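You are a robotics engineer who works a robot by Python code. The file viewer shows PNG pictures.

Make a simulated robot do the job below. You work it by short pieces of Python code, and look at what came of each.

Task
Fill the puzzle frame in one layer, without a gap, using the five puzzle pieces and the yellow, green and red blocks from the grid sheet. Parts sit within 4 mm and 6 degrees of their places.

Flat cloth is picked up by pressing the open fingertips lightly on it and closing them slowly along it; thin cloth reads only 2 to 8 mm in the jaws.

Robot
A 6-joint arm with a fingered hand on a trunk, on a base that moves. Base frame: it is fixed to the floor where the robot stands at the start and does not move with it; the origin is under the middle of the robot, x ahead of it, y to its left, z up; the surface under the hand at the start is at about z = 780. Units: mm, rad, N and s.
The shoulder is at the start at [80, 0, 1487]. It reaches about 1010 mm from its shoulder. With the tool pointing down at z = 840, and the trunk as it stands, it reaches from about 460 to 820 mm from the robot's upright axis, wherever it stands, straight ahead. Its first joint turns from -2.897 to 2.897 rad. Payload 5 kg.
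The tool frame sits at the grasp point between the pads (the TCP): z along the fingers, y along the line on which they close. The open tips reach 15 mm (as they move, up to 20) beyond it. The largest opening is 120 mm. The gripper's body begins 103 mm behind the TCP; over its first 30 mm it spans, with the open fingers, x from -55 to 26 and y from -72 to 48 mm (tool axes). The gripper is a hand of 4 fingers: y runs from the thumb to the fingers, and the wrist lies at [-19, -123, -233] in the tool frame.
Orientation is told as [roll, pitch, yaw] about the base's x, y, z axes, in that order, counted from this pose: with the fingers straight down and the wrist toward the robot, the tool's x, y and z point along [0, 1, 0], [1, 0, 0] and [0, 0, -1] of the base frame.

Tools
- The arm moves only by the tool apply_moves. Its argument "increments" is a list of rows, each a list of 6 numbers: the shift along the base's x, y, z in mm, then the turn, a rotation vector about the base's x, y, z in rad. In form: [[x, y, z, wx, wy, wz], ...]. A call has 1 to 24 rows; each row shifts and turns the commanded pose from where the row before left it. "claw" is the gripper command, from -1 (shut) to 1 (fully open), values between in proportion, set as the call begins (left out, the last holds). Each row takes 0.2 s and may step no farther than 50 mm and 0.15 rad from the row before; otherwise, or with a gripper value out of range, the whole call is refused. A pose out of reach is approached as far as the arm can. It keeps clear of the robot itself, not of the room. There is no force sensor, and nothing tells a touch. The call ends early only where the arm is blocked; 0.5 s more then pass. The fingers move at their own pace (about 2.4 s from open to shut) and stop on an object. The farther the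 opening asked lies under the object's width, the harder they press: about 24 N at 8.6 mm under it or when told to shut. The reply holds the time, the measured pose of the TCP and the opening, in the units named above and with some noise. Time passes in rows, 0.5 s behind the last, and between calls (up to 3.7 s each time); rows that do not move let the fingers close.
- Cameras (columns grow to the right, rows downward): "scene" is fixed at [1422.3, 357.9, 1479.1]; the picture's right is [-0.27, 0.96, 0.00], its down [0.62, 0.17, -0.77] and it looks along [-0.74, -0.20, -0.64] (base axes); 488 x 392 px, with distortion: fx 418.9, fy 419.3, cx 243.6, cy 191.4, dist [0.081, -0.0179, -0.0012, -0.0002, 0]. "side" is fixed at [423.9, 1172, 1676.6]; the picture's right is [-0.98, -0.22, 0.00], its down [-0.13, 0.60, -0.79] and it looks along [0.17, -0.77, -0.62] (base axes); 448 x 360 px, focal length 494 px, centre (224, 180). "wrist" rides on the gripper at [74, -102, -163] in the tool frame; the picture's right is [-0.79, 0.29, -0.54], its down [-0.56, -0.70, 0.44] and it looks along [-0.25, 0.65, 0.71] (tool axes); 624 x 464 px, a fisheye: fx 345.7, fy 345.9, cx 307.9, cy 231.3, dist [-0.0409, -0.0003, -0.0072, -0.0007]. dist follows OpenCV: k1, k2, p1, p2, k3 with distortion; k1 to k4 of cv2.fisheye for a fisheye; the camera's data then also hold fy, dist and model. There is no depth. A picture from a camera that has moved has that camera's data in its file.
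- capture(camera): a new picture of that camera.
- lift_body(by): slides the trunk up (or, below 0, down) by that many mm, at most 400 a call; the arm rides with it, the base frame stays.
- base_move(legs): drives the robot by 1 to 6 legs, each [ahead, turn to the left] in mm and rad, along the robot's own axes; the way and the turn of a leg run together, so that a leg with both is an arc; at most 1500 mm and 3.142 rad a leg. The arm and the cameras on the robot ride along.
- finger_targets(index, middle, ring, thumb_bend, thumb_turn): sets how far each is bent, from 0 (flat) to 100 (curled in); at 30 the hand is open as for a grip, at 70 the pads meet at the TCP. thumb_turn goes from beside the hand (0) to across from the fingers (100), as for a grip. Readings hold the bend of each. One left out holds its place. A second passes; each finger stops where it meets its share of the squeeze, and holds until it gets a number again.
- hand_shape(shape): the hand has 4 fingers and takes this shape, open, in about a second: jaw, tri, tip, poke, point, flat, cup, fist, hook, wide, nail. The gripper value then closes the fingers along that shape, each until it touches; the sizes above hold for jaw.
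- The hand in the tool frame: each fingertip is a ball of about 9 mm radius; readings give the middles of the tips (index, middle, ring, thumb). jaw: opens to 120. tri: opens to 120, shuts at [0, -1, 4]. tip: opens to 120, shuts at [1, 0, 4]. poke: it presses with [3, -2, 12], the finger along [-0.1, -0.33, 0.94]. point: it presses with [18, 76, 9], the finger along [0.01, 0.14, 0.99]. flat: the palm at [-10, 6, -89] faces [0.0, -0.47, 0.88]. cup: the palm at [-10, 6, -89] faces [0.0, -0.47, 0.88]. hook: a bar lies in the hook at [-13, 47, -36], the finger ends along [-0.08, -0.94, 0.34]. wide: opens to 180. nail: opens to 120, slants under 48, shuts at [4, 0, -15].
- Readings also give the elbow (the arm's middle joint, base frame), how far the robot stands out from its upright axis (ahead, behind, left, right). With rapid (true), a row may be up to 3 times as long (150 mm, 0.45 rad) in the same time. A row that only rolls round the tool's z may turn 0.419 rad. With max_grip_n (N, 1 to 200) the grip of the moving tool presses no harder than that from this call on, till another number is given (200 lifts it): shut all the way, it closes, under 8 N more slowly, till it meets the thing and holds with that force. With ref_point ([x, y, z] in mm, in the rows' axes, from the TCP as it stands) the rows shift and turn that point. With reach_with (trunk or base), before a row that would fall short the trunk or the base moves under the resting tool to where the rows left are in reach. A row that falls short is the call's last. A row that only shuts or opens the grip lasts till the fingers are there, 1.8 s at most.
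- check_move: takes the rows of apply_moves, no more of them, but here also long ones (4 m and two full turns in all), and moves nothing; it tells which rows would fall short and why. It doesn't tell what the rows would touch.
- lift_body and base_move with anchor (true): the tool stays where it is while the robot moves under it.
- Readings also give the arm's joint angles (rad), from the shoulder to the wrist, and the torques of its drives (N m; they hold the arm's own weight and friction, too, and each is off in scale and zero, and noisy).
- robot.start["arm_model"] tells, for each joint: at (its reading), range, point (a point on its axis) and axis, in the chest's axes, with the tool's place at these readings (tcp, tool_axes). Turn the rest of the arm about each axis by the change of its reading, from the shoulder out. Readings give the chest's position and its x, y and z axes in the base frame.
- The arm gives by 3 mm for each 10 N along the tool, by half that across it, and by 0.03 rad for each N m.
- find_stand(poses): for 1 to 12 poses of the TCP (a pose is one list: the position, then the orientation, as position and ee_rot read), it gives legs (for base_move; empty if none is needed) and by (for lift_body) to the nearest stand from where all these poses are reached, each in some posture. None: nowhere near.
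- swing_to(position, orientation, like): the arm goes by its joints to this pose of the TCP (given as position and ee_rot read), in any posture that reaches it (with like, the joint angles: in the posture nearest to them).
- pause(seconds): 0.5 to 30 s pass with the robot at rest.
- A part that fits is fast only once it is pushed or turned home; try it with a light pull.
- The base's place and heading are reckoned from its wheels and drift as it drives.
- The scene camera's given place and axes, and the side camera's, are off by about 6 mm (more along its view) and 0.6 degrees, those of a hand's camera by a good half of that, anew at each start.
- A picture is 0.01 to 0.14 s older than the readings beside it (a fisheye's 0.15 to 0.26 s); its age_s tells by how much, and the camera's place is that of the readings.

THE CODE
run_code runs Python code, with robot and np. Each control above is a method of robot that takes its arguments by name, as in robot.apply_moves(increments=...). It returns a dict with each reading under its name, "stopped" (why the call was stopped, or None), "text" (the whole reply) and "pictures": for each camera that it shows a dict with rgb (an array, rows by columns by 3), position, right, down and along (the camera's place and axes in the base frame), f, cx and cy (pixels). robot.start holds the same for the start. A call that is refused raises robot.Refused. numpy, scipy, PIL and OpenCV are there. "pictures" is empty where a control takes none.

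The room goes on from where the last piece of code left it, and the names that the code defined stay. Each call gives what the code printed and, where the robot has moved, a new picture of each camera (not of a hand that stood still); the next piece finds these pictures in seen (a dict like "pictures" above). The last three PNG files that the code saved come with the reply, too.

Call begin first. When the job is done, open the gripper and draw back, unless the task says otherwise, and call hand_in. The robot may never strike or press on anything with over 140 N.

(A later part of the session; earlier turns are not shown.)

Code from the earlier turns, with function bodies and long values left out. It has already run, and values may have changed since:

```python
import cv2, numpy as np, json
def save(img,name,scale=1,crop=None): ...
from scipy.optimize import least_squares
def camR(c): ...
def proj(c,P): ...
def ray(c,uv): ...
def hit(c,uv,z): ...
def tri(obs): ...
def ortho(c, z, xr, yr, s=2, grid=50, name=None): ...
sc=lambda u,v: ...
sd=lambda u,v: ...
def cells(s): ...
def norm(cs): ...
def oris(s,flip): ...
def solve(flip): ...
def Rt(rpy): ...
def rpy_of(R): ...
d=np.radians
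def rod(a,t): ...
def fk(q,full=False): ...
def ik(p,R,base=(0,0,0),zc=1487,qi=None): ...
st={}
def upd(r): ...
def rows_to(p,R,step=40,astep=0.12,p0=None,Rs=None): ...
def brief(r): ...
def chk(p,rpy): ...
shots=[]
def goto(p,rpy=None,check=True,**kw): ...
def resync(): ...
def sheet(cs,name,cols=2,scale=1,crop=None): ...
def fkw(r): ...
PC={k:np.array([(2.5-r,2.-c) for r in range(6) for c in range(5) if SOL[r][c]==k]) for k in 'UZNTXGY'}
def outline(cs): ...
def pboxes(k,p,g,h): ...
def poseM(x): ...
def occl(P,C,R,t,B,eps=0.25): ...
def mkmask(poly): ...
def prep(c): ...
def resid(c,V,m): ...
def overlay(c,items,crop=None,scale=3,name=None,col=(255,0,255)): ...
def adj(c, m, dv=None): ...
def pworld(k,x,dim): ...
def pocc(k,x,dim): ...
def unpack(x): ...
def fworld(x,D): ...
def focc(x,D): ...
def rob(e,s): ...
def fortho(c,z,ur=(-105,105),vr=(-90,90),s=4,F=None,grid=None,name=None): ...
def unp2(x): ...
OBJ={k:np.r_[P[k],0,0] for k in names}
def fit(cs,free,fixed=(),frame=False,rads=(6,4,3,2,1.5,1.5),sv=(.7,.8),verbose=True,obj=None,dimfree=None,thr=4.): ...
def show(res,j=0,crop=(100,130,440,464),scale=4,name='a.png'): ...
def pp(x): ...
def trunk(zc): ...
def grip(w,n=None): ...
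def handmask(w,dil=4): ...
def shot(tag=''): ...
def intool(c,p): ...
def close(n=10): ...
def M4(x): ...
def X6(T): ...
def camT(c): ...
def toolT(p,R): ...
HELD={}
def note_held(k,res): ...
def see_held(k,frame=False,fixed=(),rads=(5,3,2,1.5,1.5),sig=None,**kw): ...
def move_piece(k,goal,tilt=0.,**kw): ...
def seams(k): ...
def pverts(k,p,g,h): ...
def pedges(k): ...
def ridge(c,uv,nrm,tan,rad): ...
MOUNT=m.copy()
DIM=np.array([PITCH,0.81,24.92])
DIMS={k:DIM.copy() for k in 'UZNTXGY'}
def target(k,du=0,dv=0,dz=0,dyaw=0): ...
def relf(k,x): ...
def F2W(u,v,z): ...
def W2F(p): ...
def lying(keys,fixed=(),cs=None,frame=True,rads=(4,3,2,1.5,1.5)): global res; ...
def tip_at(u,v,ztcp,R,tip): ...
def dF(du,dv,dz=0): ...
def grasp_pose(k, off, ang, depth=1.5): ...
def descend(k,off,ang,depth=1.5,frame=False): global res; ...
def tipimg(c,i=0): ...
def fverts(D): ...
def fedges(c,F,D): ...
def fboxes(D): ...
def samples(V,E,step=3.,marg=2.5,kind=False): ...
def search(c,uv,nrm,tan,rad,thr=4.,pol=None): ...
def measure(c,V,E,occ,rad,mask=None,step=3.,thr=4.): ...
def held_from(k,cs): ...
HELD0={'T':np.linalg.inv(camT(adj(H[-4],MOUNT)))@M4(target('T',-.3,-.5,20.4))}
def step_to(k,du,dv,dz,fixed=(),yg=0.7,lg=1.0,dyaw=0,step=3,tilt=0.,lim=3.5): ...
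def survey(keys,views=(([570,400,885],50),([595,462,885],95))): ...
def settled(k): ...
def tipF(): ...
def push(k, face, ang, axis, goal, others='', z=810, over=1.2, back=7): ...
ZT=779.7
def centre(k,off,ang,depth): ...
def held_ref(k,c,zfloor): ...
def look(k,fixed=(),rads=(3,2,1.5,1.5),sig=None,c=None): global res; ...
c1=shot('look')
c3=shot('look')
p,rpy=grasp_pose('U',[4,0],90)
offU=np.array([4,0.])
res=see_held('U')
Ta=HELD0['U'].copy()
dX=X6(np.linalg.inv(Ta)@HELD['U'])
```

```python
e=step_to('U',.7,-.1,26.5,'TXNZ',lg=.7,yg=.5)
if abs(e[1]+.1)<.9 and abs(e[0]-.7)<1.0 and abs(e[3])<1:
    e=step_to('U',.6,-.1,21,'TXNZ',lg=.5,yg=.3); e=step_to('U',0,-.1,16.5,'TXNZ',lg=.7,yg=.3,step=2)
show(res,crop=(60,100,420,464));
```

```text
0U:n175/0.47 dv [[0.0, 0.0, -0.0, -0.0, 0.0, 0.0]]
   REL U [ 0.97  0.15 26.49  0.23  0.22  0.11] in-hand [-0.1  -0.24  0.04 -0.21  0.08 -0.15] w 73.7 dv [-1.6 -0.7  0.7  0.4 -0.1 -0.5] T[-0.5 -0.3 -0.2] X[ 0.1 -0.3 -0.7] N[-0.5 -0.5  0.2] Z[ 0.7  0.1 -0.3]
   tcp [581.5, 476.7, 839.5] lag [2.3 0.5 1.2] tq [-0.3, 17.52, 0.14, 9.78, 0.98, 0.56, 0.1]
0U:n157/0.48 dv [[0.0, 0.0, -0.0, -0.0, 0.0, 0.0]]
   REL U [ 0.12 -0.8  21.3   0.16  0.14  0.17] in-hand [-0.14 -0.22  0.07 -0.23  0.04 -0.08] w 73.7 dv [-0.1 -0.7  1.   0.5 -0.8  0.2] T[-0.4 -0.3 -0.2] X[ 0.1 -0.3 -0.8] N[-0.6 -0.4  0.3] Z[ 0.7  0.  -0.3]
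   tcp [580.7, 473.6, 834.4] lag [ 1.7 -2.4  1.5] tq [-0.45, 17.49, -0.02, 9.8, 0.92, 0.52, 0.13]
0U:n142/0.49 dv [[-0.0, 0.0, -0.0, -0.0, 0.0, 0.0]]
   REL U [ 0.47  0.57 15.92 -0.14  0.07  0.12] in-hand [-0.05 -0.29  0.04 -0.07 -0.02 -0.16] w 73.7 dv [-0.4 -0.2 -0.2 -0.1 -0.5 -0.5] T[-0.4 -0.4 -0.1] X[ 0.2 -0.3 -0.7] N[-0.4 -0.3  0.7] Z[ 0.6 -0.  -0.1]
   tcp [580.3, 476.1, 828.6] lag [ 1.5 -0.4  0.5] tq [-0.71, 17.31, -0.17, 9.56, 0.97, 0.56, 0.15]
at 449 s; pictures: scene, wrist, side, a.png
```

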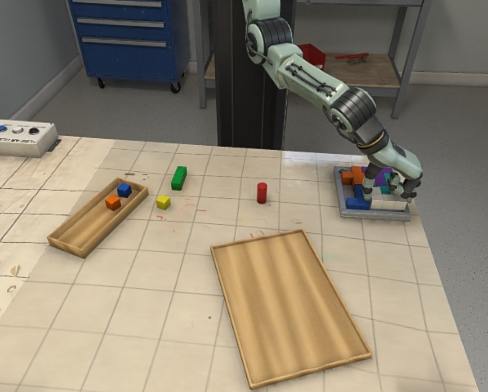

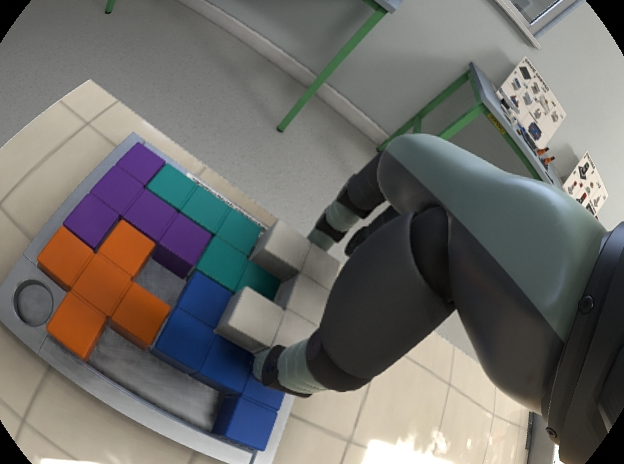

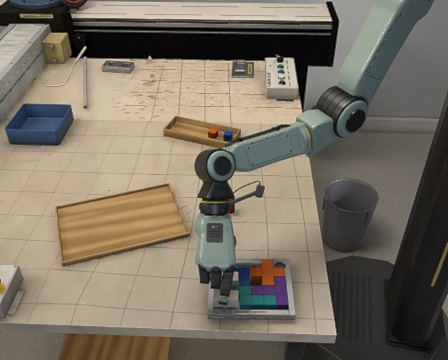

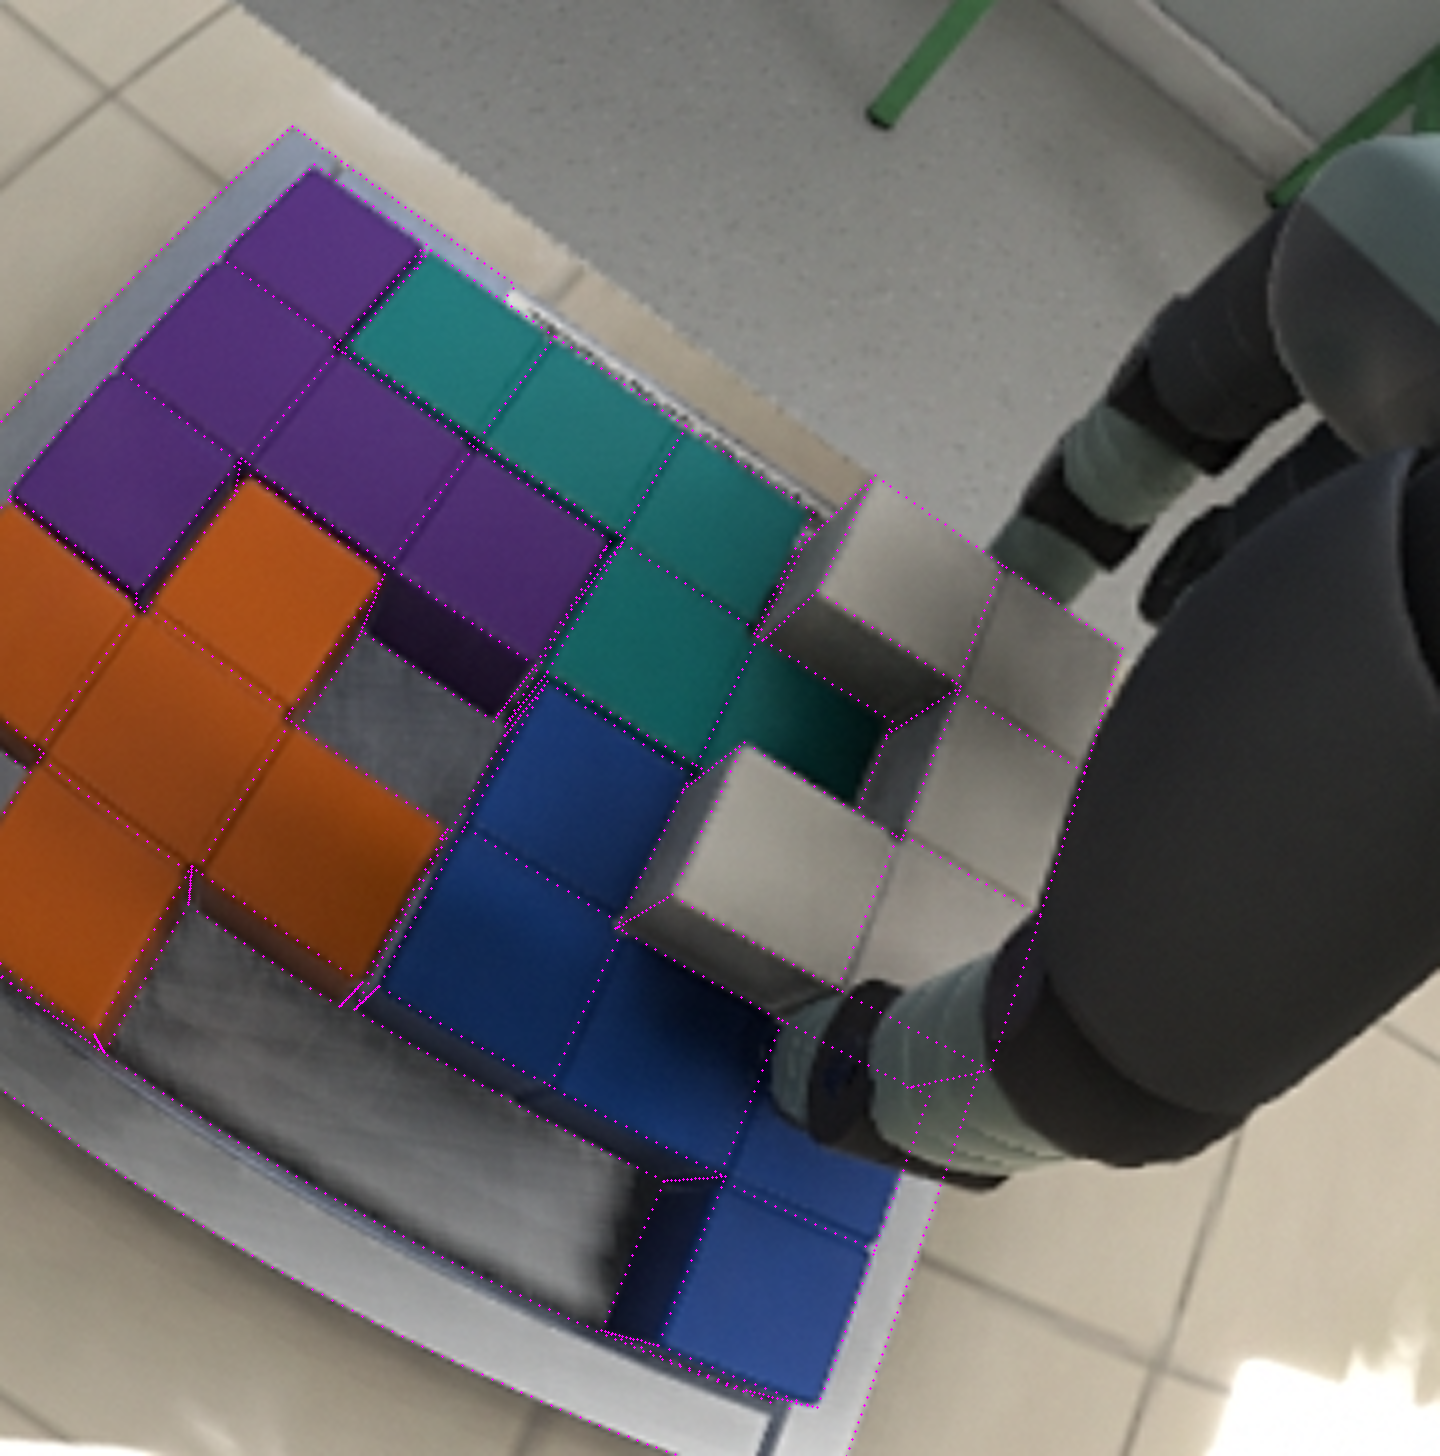

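```python
goto(st['cp']+dF(-0.8,-0.6,-0.5),step=1); e=look('U','TXNZ')
grip(90); settled('U'); c=shot('relU'); save(c['rgb'],'b.png',4,(60,100,420,464))
goto(st['cp']+[0,0,20],step=5); goto(st['cp']+[0,0,30],step=20); grip(100); survey('TXNZU')
```

```text
pos [579.3, 476.3, 828.5] rot [-0.002, -0.003, 1.769] w 73.7 q [-0.757, 0.365, 0.0, 1.241, 0.564, -1.272, -1.089] zc 1455.3 stop None
0U:n140/0.57 dv [[-0.0, 0.0, -0.0, 0.0, 0.0, 0.0]]
   REL U [-0.57 -0.44 15.87 -0.08  0.02  0.05] in-hand [ 0.08 -0.31  0.02  0.08 -0.01 -0.22] w 73.7 dv [ 0.   0.4 -0.4  0.4 -0.7  0.8] T[-0.4 -0.3 -0.2] X[ 0.1 -0.3 -0.8] N[-0.4 -0.2  0.6] Z[ 0.4 -0.2 -0. ]
w 90.9 [0.8, 54.2, 4.7] [0.1, -54.6, 3.8] None
pos [577.7, 475.6, 847.8] rot [-0.002, -0.003, 1.769] w 90.9 q [-0.757, 0.363, 0.0, 1.299, 0.557, -1.319, -1.059] zc 1455.3 stop None
pos [579.7, 476.0, 876.9] rot [-0.004, -0.003, 1.769] w 90.9 q [-0.756, 0.365, 0.0, 1.382, 0.546, -1.393, -1.014] zc 1455.2 stop None
w 100.9 [-0.2, 58.9, 4.4] [-0.8, -61.2, 3.3] None
0T:n160/0.56 0X:n130/0.45 0N:n178/0.58 0Z:n176/0.67 0U:n173/0.32 0F:n253/0.17 1T:n186/0.51 1X:n150/0.46 1N:n165/0.53 1Z:n173/0.68 1U:n171/0.37 1F:n233/0.60 dv [[0.4, 0.6, 0.8, 0.1, -0.4, 1.3], [-0.1, -0.8, 0.1, -0.3, -0.3, 0.0]]
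   LIES T [ 0.24 -0.72  0.6   0.32 -0.03  0.01]
   LIES X [ 0.23  0.1  -0.42 -0.71 -0.02 -0.  ]
   LIES N [-0.12 -0.09  0.06  1.16 -0.07 -0.06]
   LIES Z [-0.36  0.75 -0.08  1.41 -0.02  0.07]
   LIES U [-0.95  0.42 -0.15  0.69 -0.05  0.02]
at 462 s; pictures: scene, wrist, side, b.png, a.png
```

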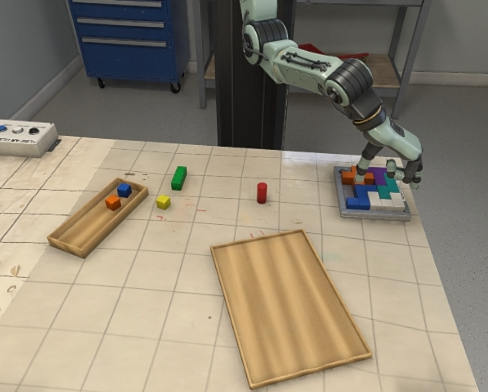

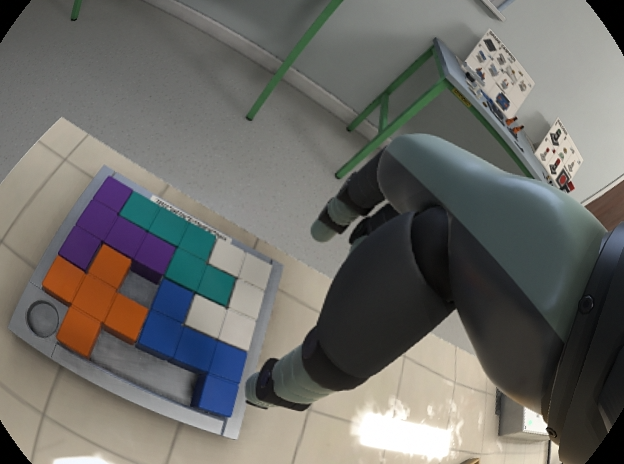

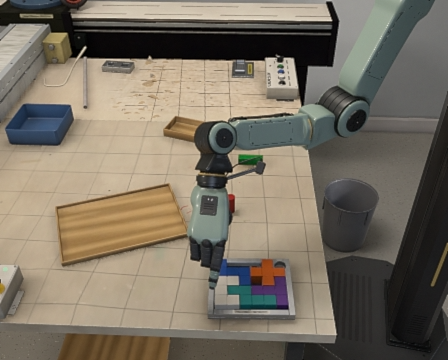

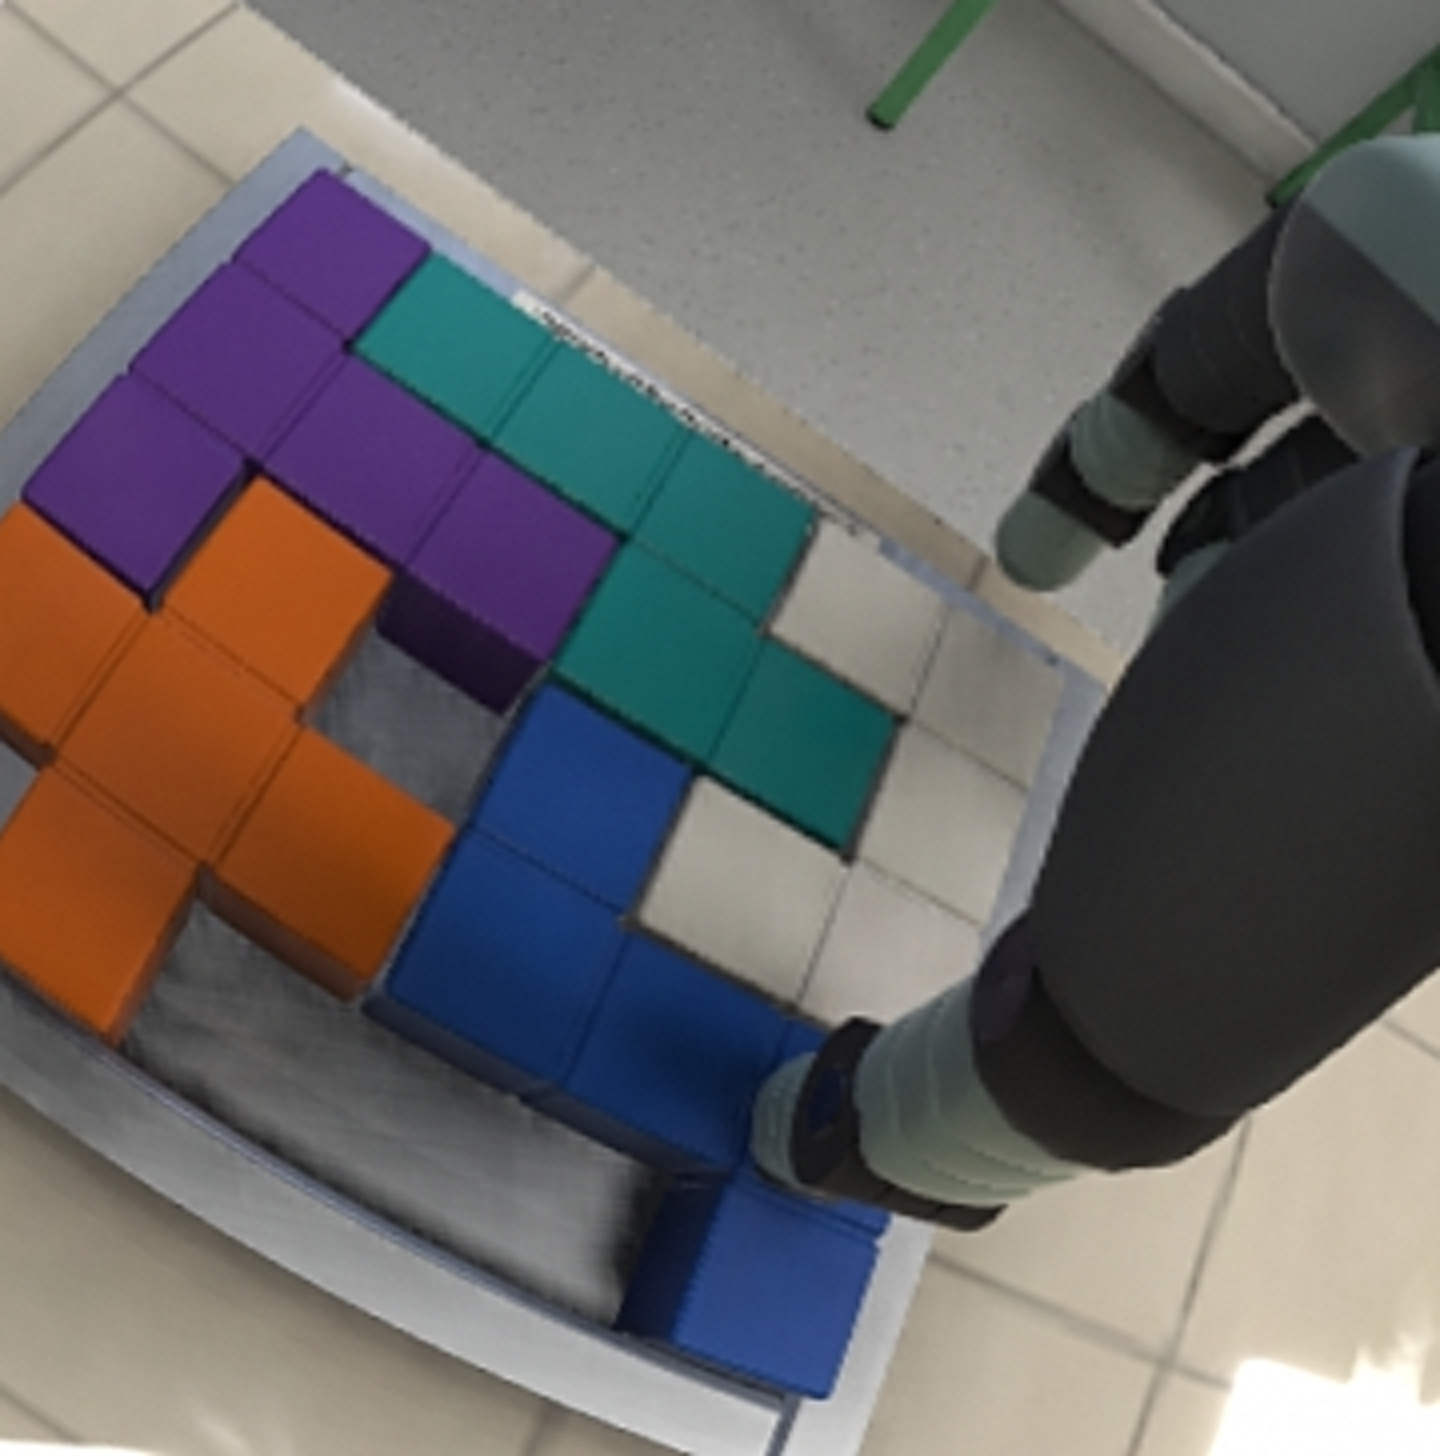

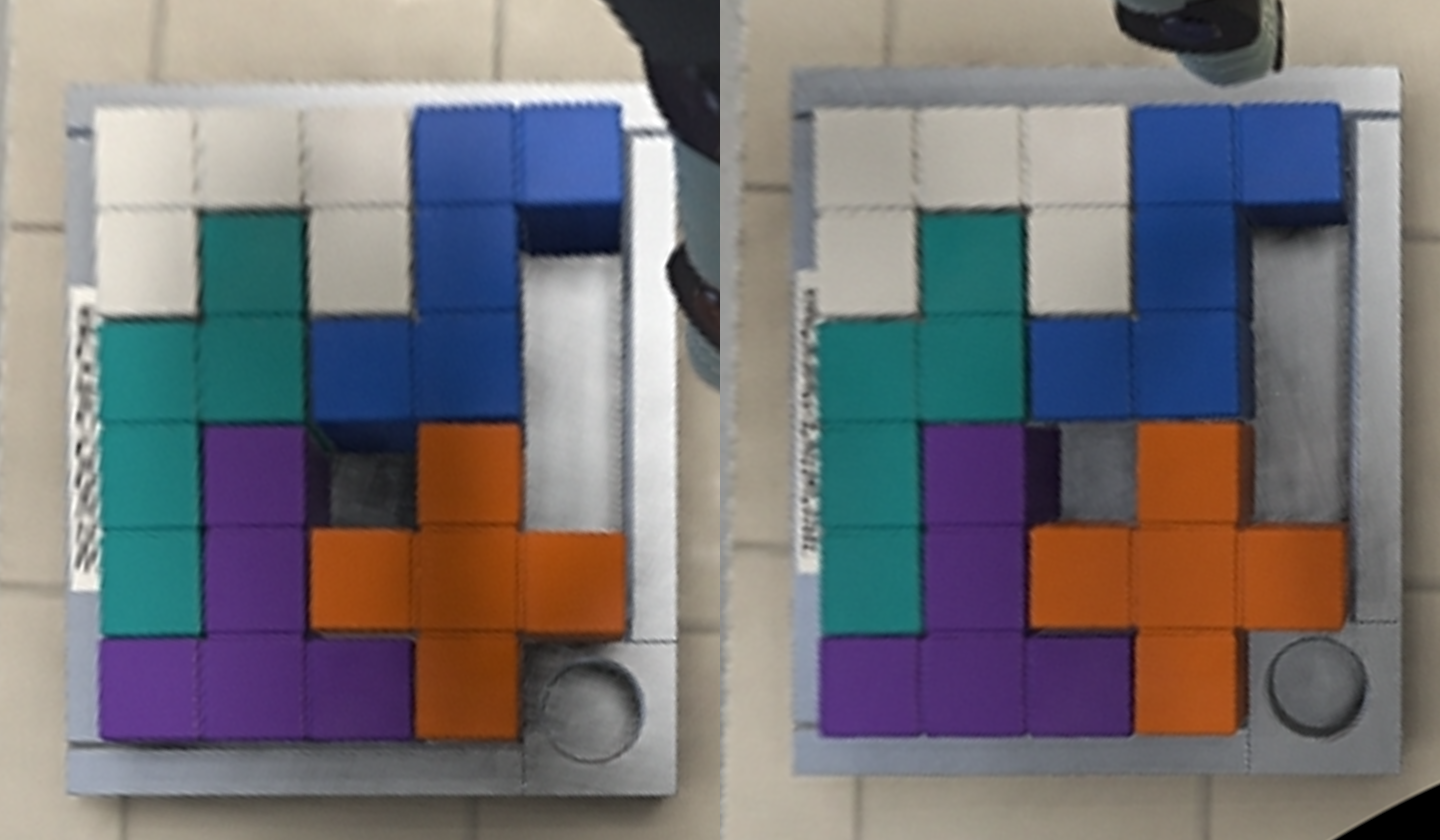

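```python
goto([700,250,900],[0,0,d(60)]); gv=[]
for p,y in [([690,0,870],80),([680,-70,870],20),([750,-90,860],20),([720,-20,860],60)]:
    goto(p,[0,0,d(y)],quiet=True); gv.append(shot('GY'))
def fitdims(k,cs,x0,rads=(8,6,4,3,2,1.5,1.5)):
    x=np.r_[x0[0],x0[1],x0[2],x0[3],DIMS[k],np.zeros(6*len(cs))]
    for rad in rads:
        occ=[pocc(k,x[:4],x[4:7])]; M=[measure(adj(c,MOUNT,x[7+6*j:13+6*j]),pworld(k,x[:4],x[4:7]),pedges(k),occ,rad,step=2) for j,c in enumerate(cs)]
        def f(x):
            V=pworld(k,x[:4],x[4:7]); e=np.concatenate([resid(adj(c,MOUNT,x[7+6*j:13+6*j]),V,M[j]) for j,c in enumerate(cs) if M[j]])
            return np.r_[rob(e,rad/5)*1.5,x[7:]/.8,(x[2]-ZT)/.7,(x[4:7]-DIM)/(np.array([2,2,2]) if rad<5 else .3)]
        x=least_squares(f,x,max_nfev=8).x
    n=len(PC[k]); print(k,pp(x[:4]),'L',n*x[4]-2*x[5],'W',x[4]-2*x[5],'H',x[6]); 
    sheet([overlay(adj(c,MOUNT,x[7+6*j:13+6*j]),[(pworld(k,x[:4],x[4:7]),pedges(k),[pocc(k,x[:4],x[4:7])])],(0,164,320,464),3) for j,c in enumerate(cs)],k+'.png')
    return x
xG=fitdims('G',gv,[610,-47,ZT,d(9.2)]); xY=fitdims('Y',gv,[713.7,-47,ZT,d(-10.6)])
```

```text
pos [702.3, 249.0, 901.4] rot [-0.002, -0.004, 1.047] w 100.9 q [-0.307, 0.157, 0.0, 1.747, 0.428, -1.407, -0.703] zc 1454.3 stop None
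G [610.91 -48.92 779.74   9.44] L 75.184893138536 W 24.682997645064766 H 24.032491064266168
Y [713.33 -47.8  779.76  -9.82] L 24.666075313547104 W 24.666075313547104 H 24.26700937101365
at 473 s; pictures: scene, wrist, side, G.png, Y.png
```

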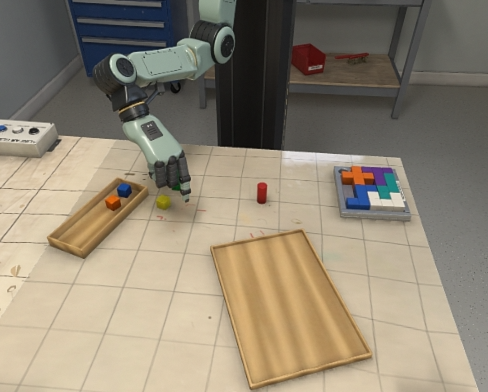

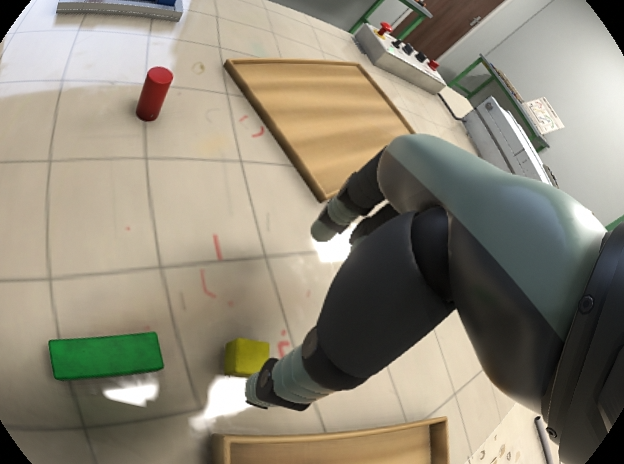

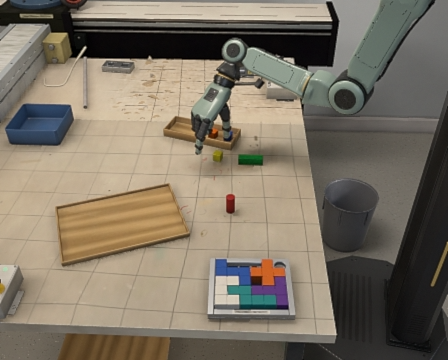

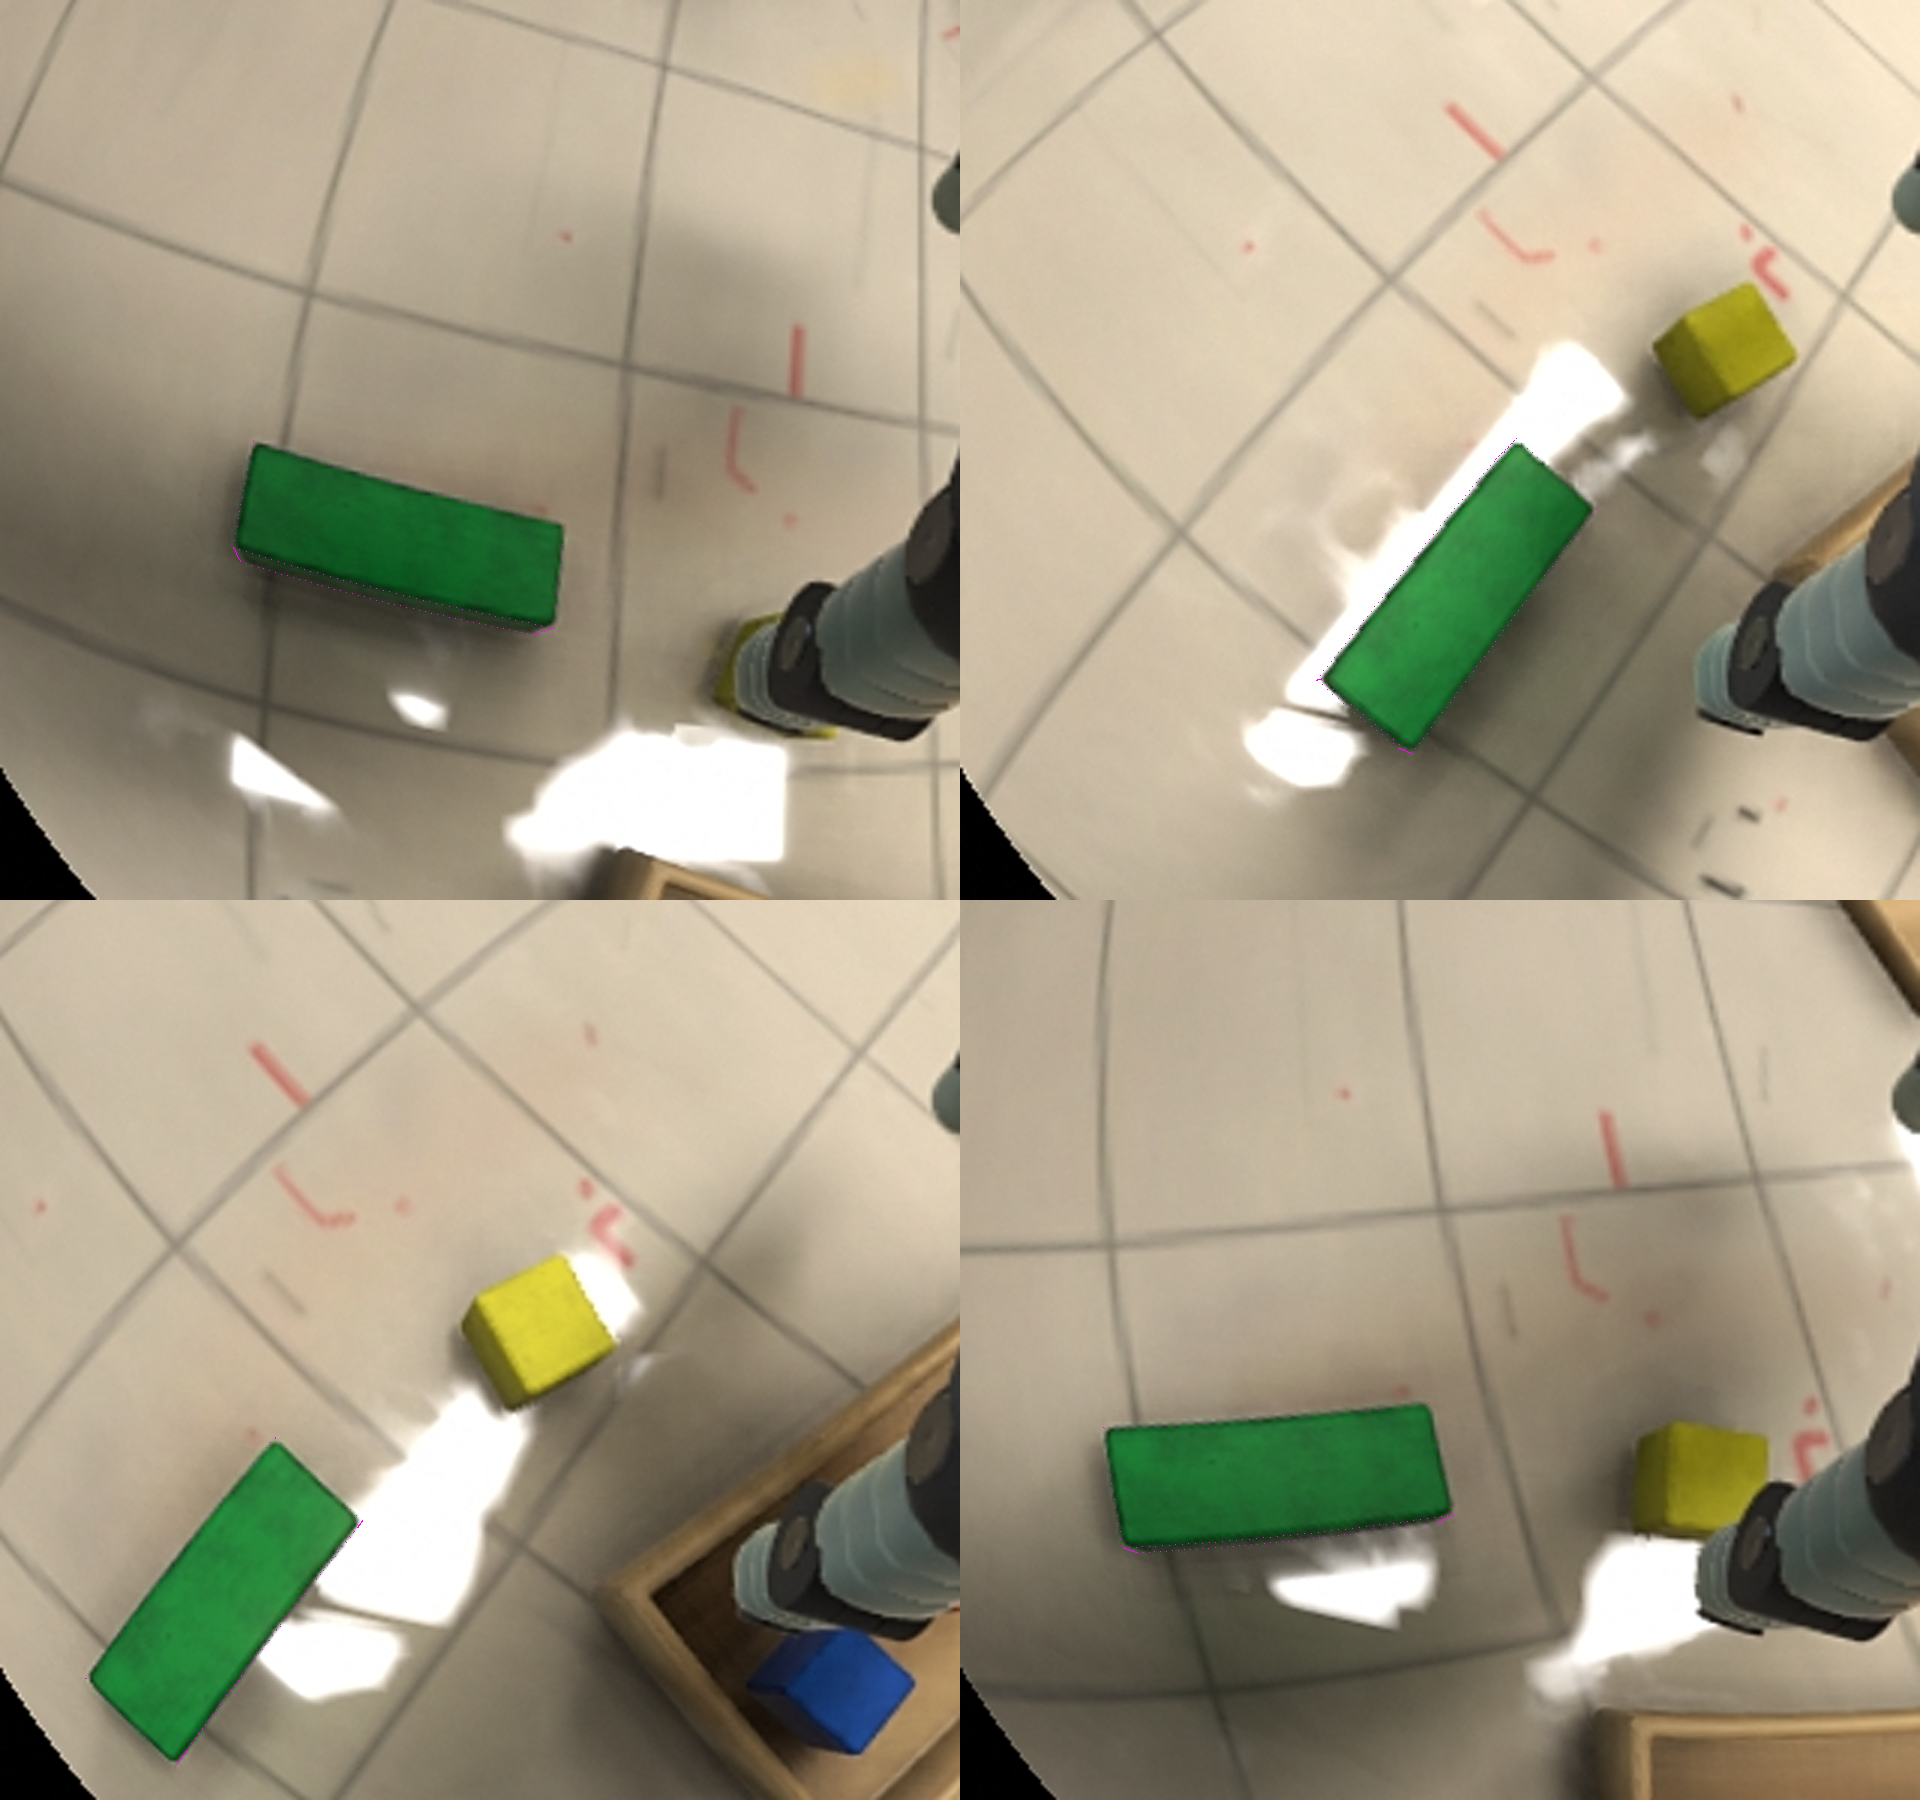

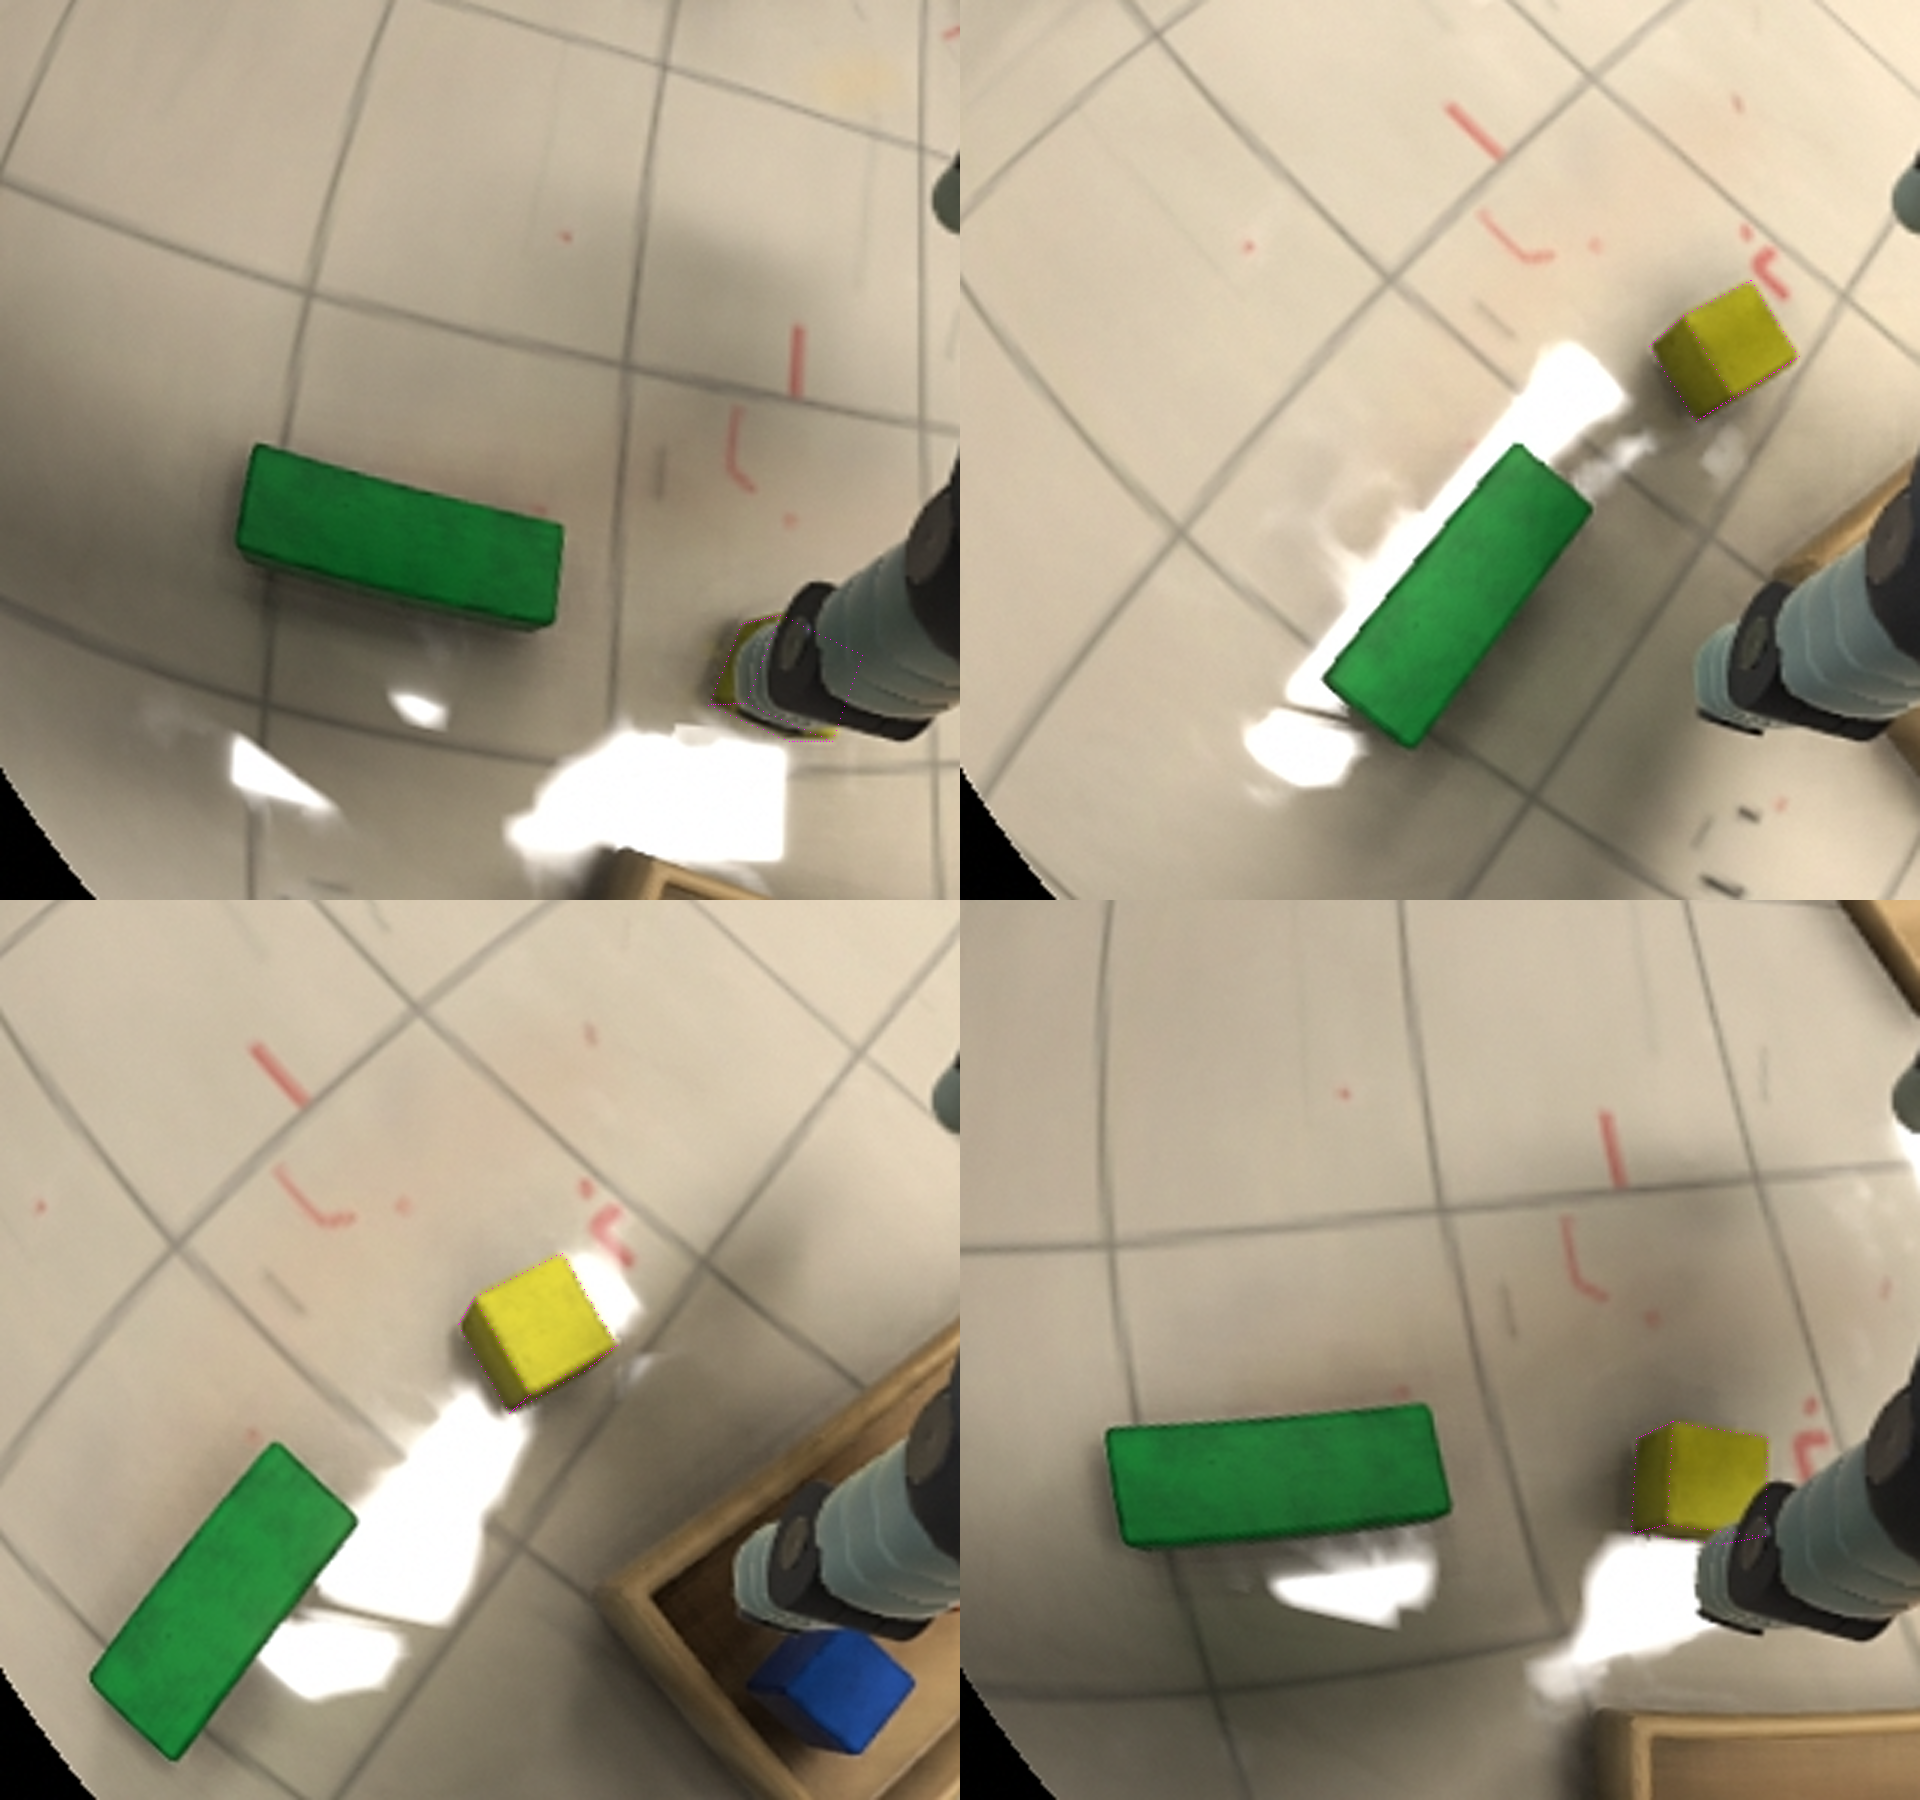

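```python
DIMS['G']=np.array([xG[4],xG[5],24.4]); DIMS['Y']=np.array([xY[4],xY[5],24.4]); OBJ['G']=np.r_[xG[:2],ZT,xG[3],0,0]; OBJ['Y']=np.r_[xY[:2],ZT,xY[3],0,0]
grip(44); p,rpy=grasp_pose('Y',[0,0],0); goto(p+[0,0,60],rpy); lying('Y',frame=False)
descend('Y',[0,0],0,depth=0.8); centre('Y',[0,0],0,0.8); lying('Y',frame=False); note_held('Y',res); print(st['p'],st['cp'],fkw(st['r'])[0]); show(res);
```

```text
w 43.6 [-0.4, 31.0, 4.7] [0.0, -31.8, 4.0] None
pos [715.5, -46.6, 863.2] rot [-0.003, -0.001, -0.175] w 43.6 q [0.124, -0.063, 0.0, 1.892, -0.037, -1.183, 0.051] zc 1454.9 stop None
0Y:n62/0.31 dv [[0.0, -0.0, 0.0, 0.0, 0.0, -0.0]]
   LIES Y [712.89 -46.32 779.7  -11.56  -0.01  -0.01]
bias [2.072 1.297 0.4  ]
pos [713.4, -47.1, 823.1] rot [0.0, -0.003, -0.202] w 43.6 q [0.115, -0.077, 0.0, 1.789, -0.059, -1.065, 0.098] zc 1455.0 stop None
0Y:n58/0.35 dv [[0.0, 0.0, 0.0, -0.0, 0.0, 0.0]]
   LIES Y [712.3  -47.93 779.68 -11.51   0.    -0.  ]
pos [712.2, -47.5, 803.5] rot [0.0, -0.003, -0.202] w 43.6 q [0.117, -0.082, 0.0, 1.737, -0.059, -1.007, 0.098] zc 1455.0 stop None
0Y:n58/0.28 dv [[-0.0, 0.0, -0.0, -0.0, 0.0, -0.0]]
   LIES Y [714.01 -48.25 779.71 -11.16   0.01  -0.  ]
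pinch centre in tool [-0.371  1.922  0.006] yaw err 0.41671083471208975
pos [712.0, -48.7, 802.8] rot [0.0, -0.003, -0.202] w 43.6 q [0.119, -0.079, 0.0, 1.731, -0.059, -1.007, 0.096] zc 1454.9 stop None
0Y:n57/0.31 dv [[0.0, 0.0, -0.0, -0.0, 0.0, 0.0]]
   LIES Y [714.01 -48.53 779.73 -11.14   0.01  -0.  ]
[712.  -48.6 802.8] [711.941 -49.117 803.1  ] [712.727 -47.235 802.348]
at 484 s; pictures: scene, wrist, side, a.png
```

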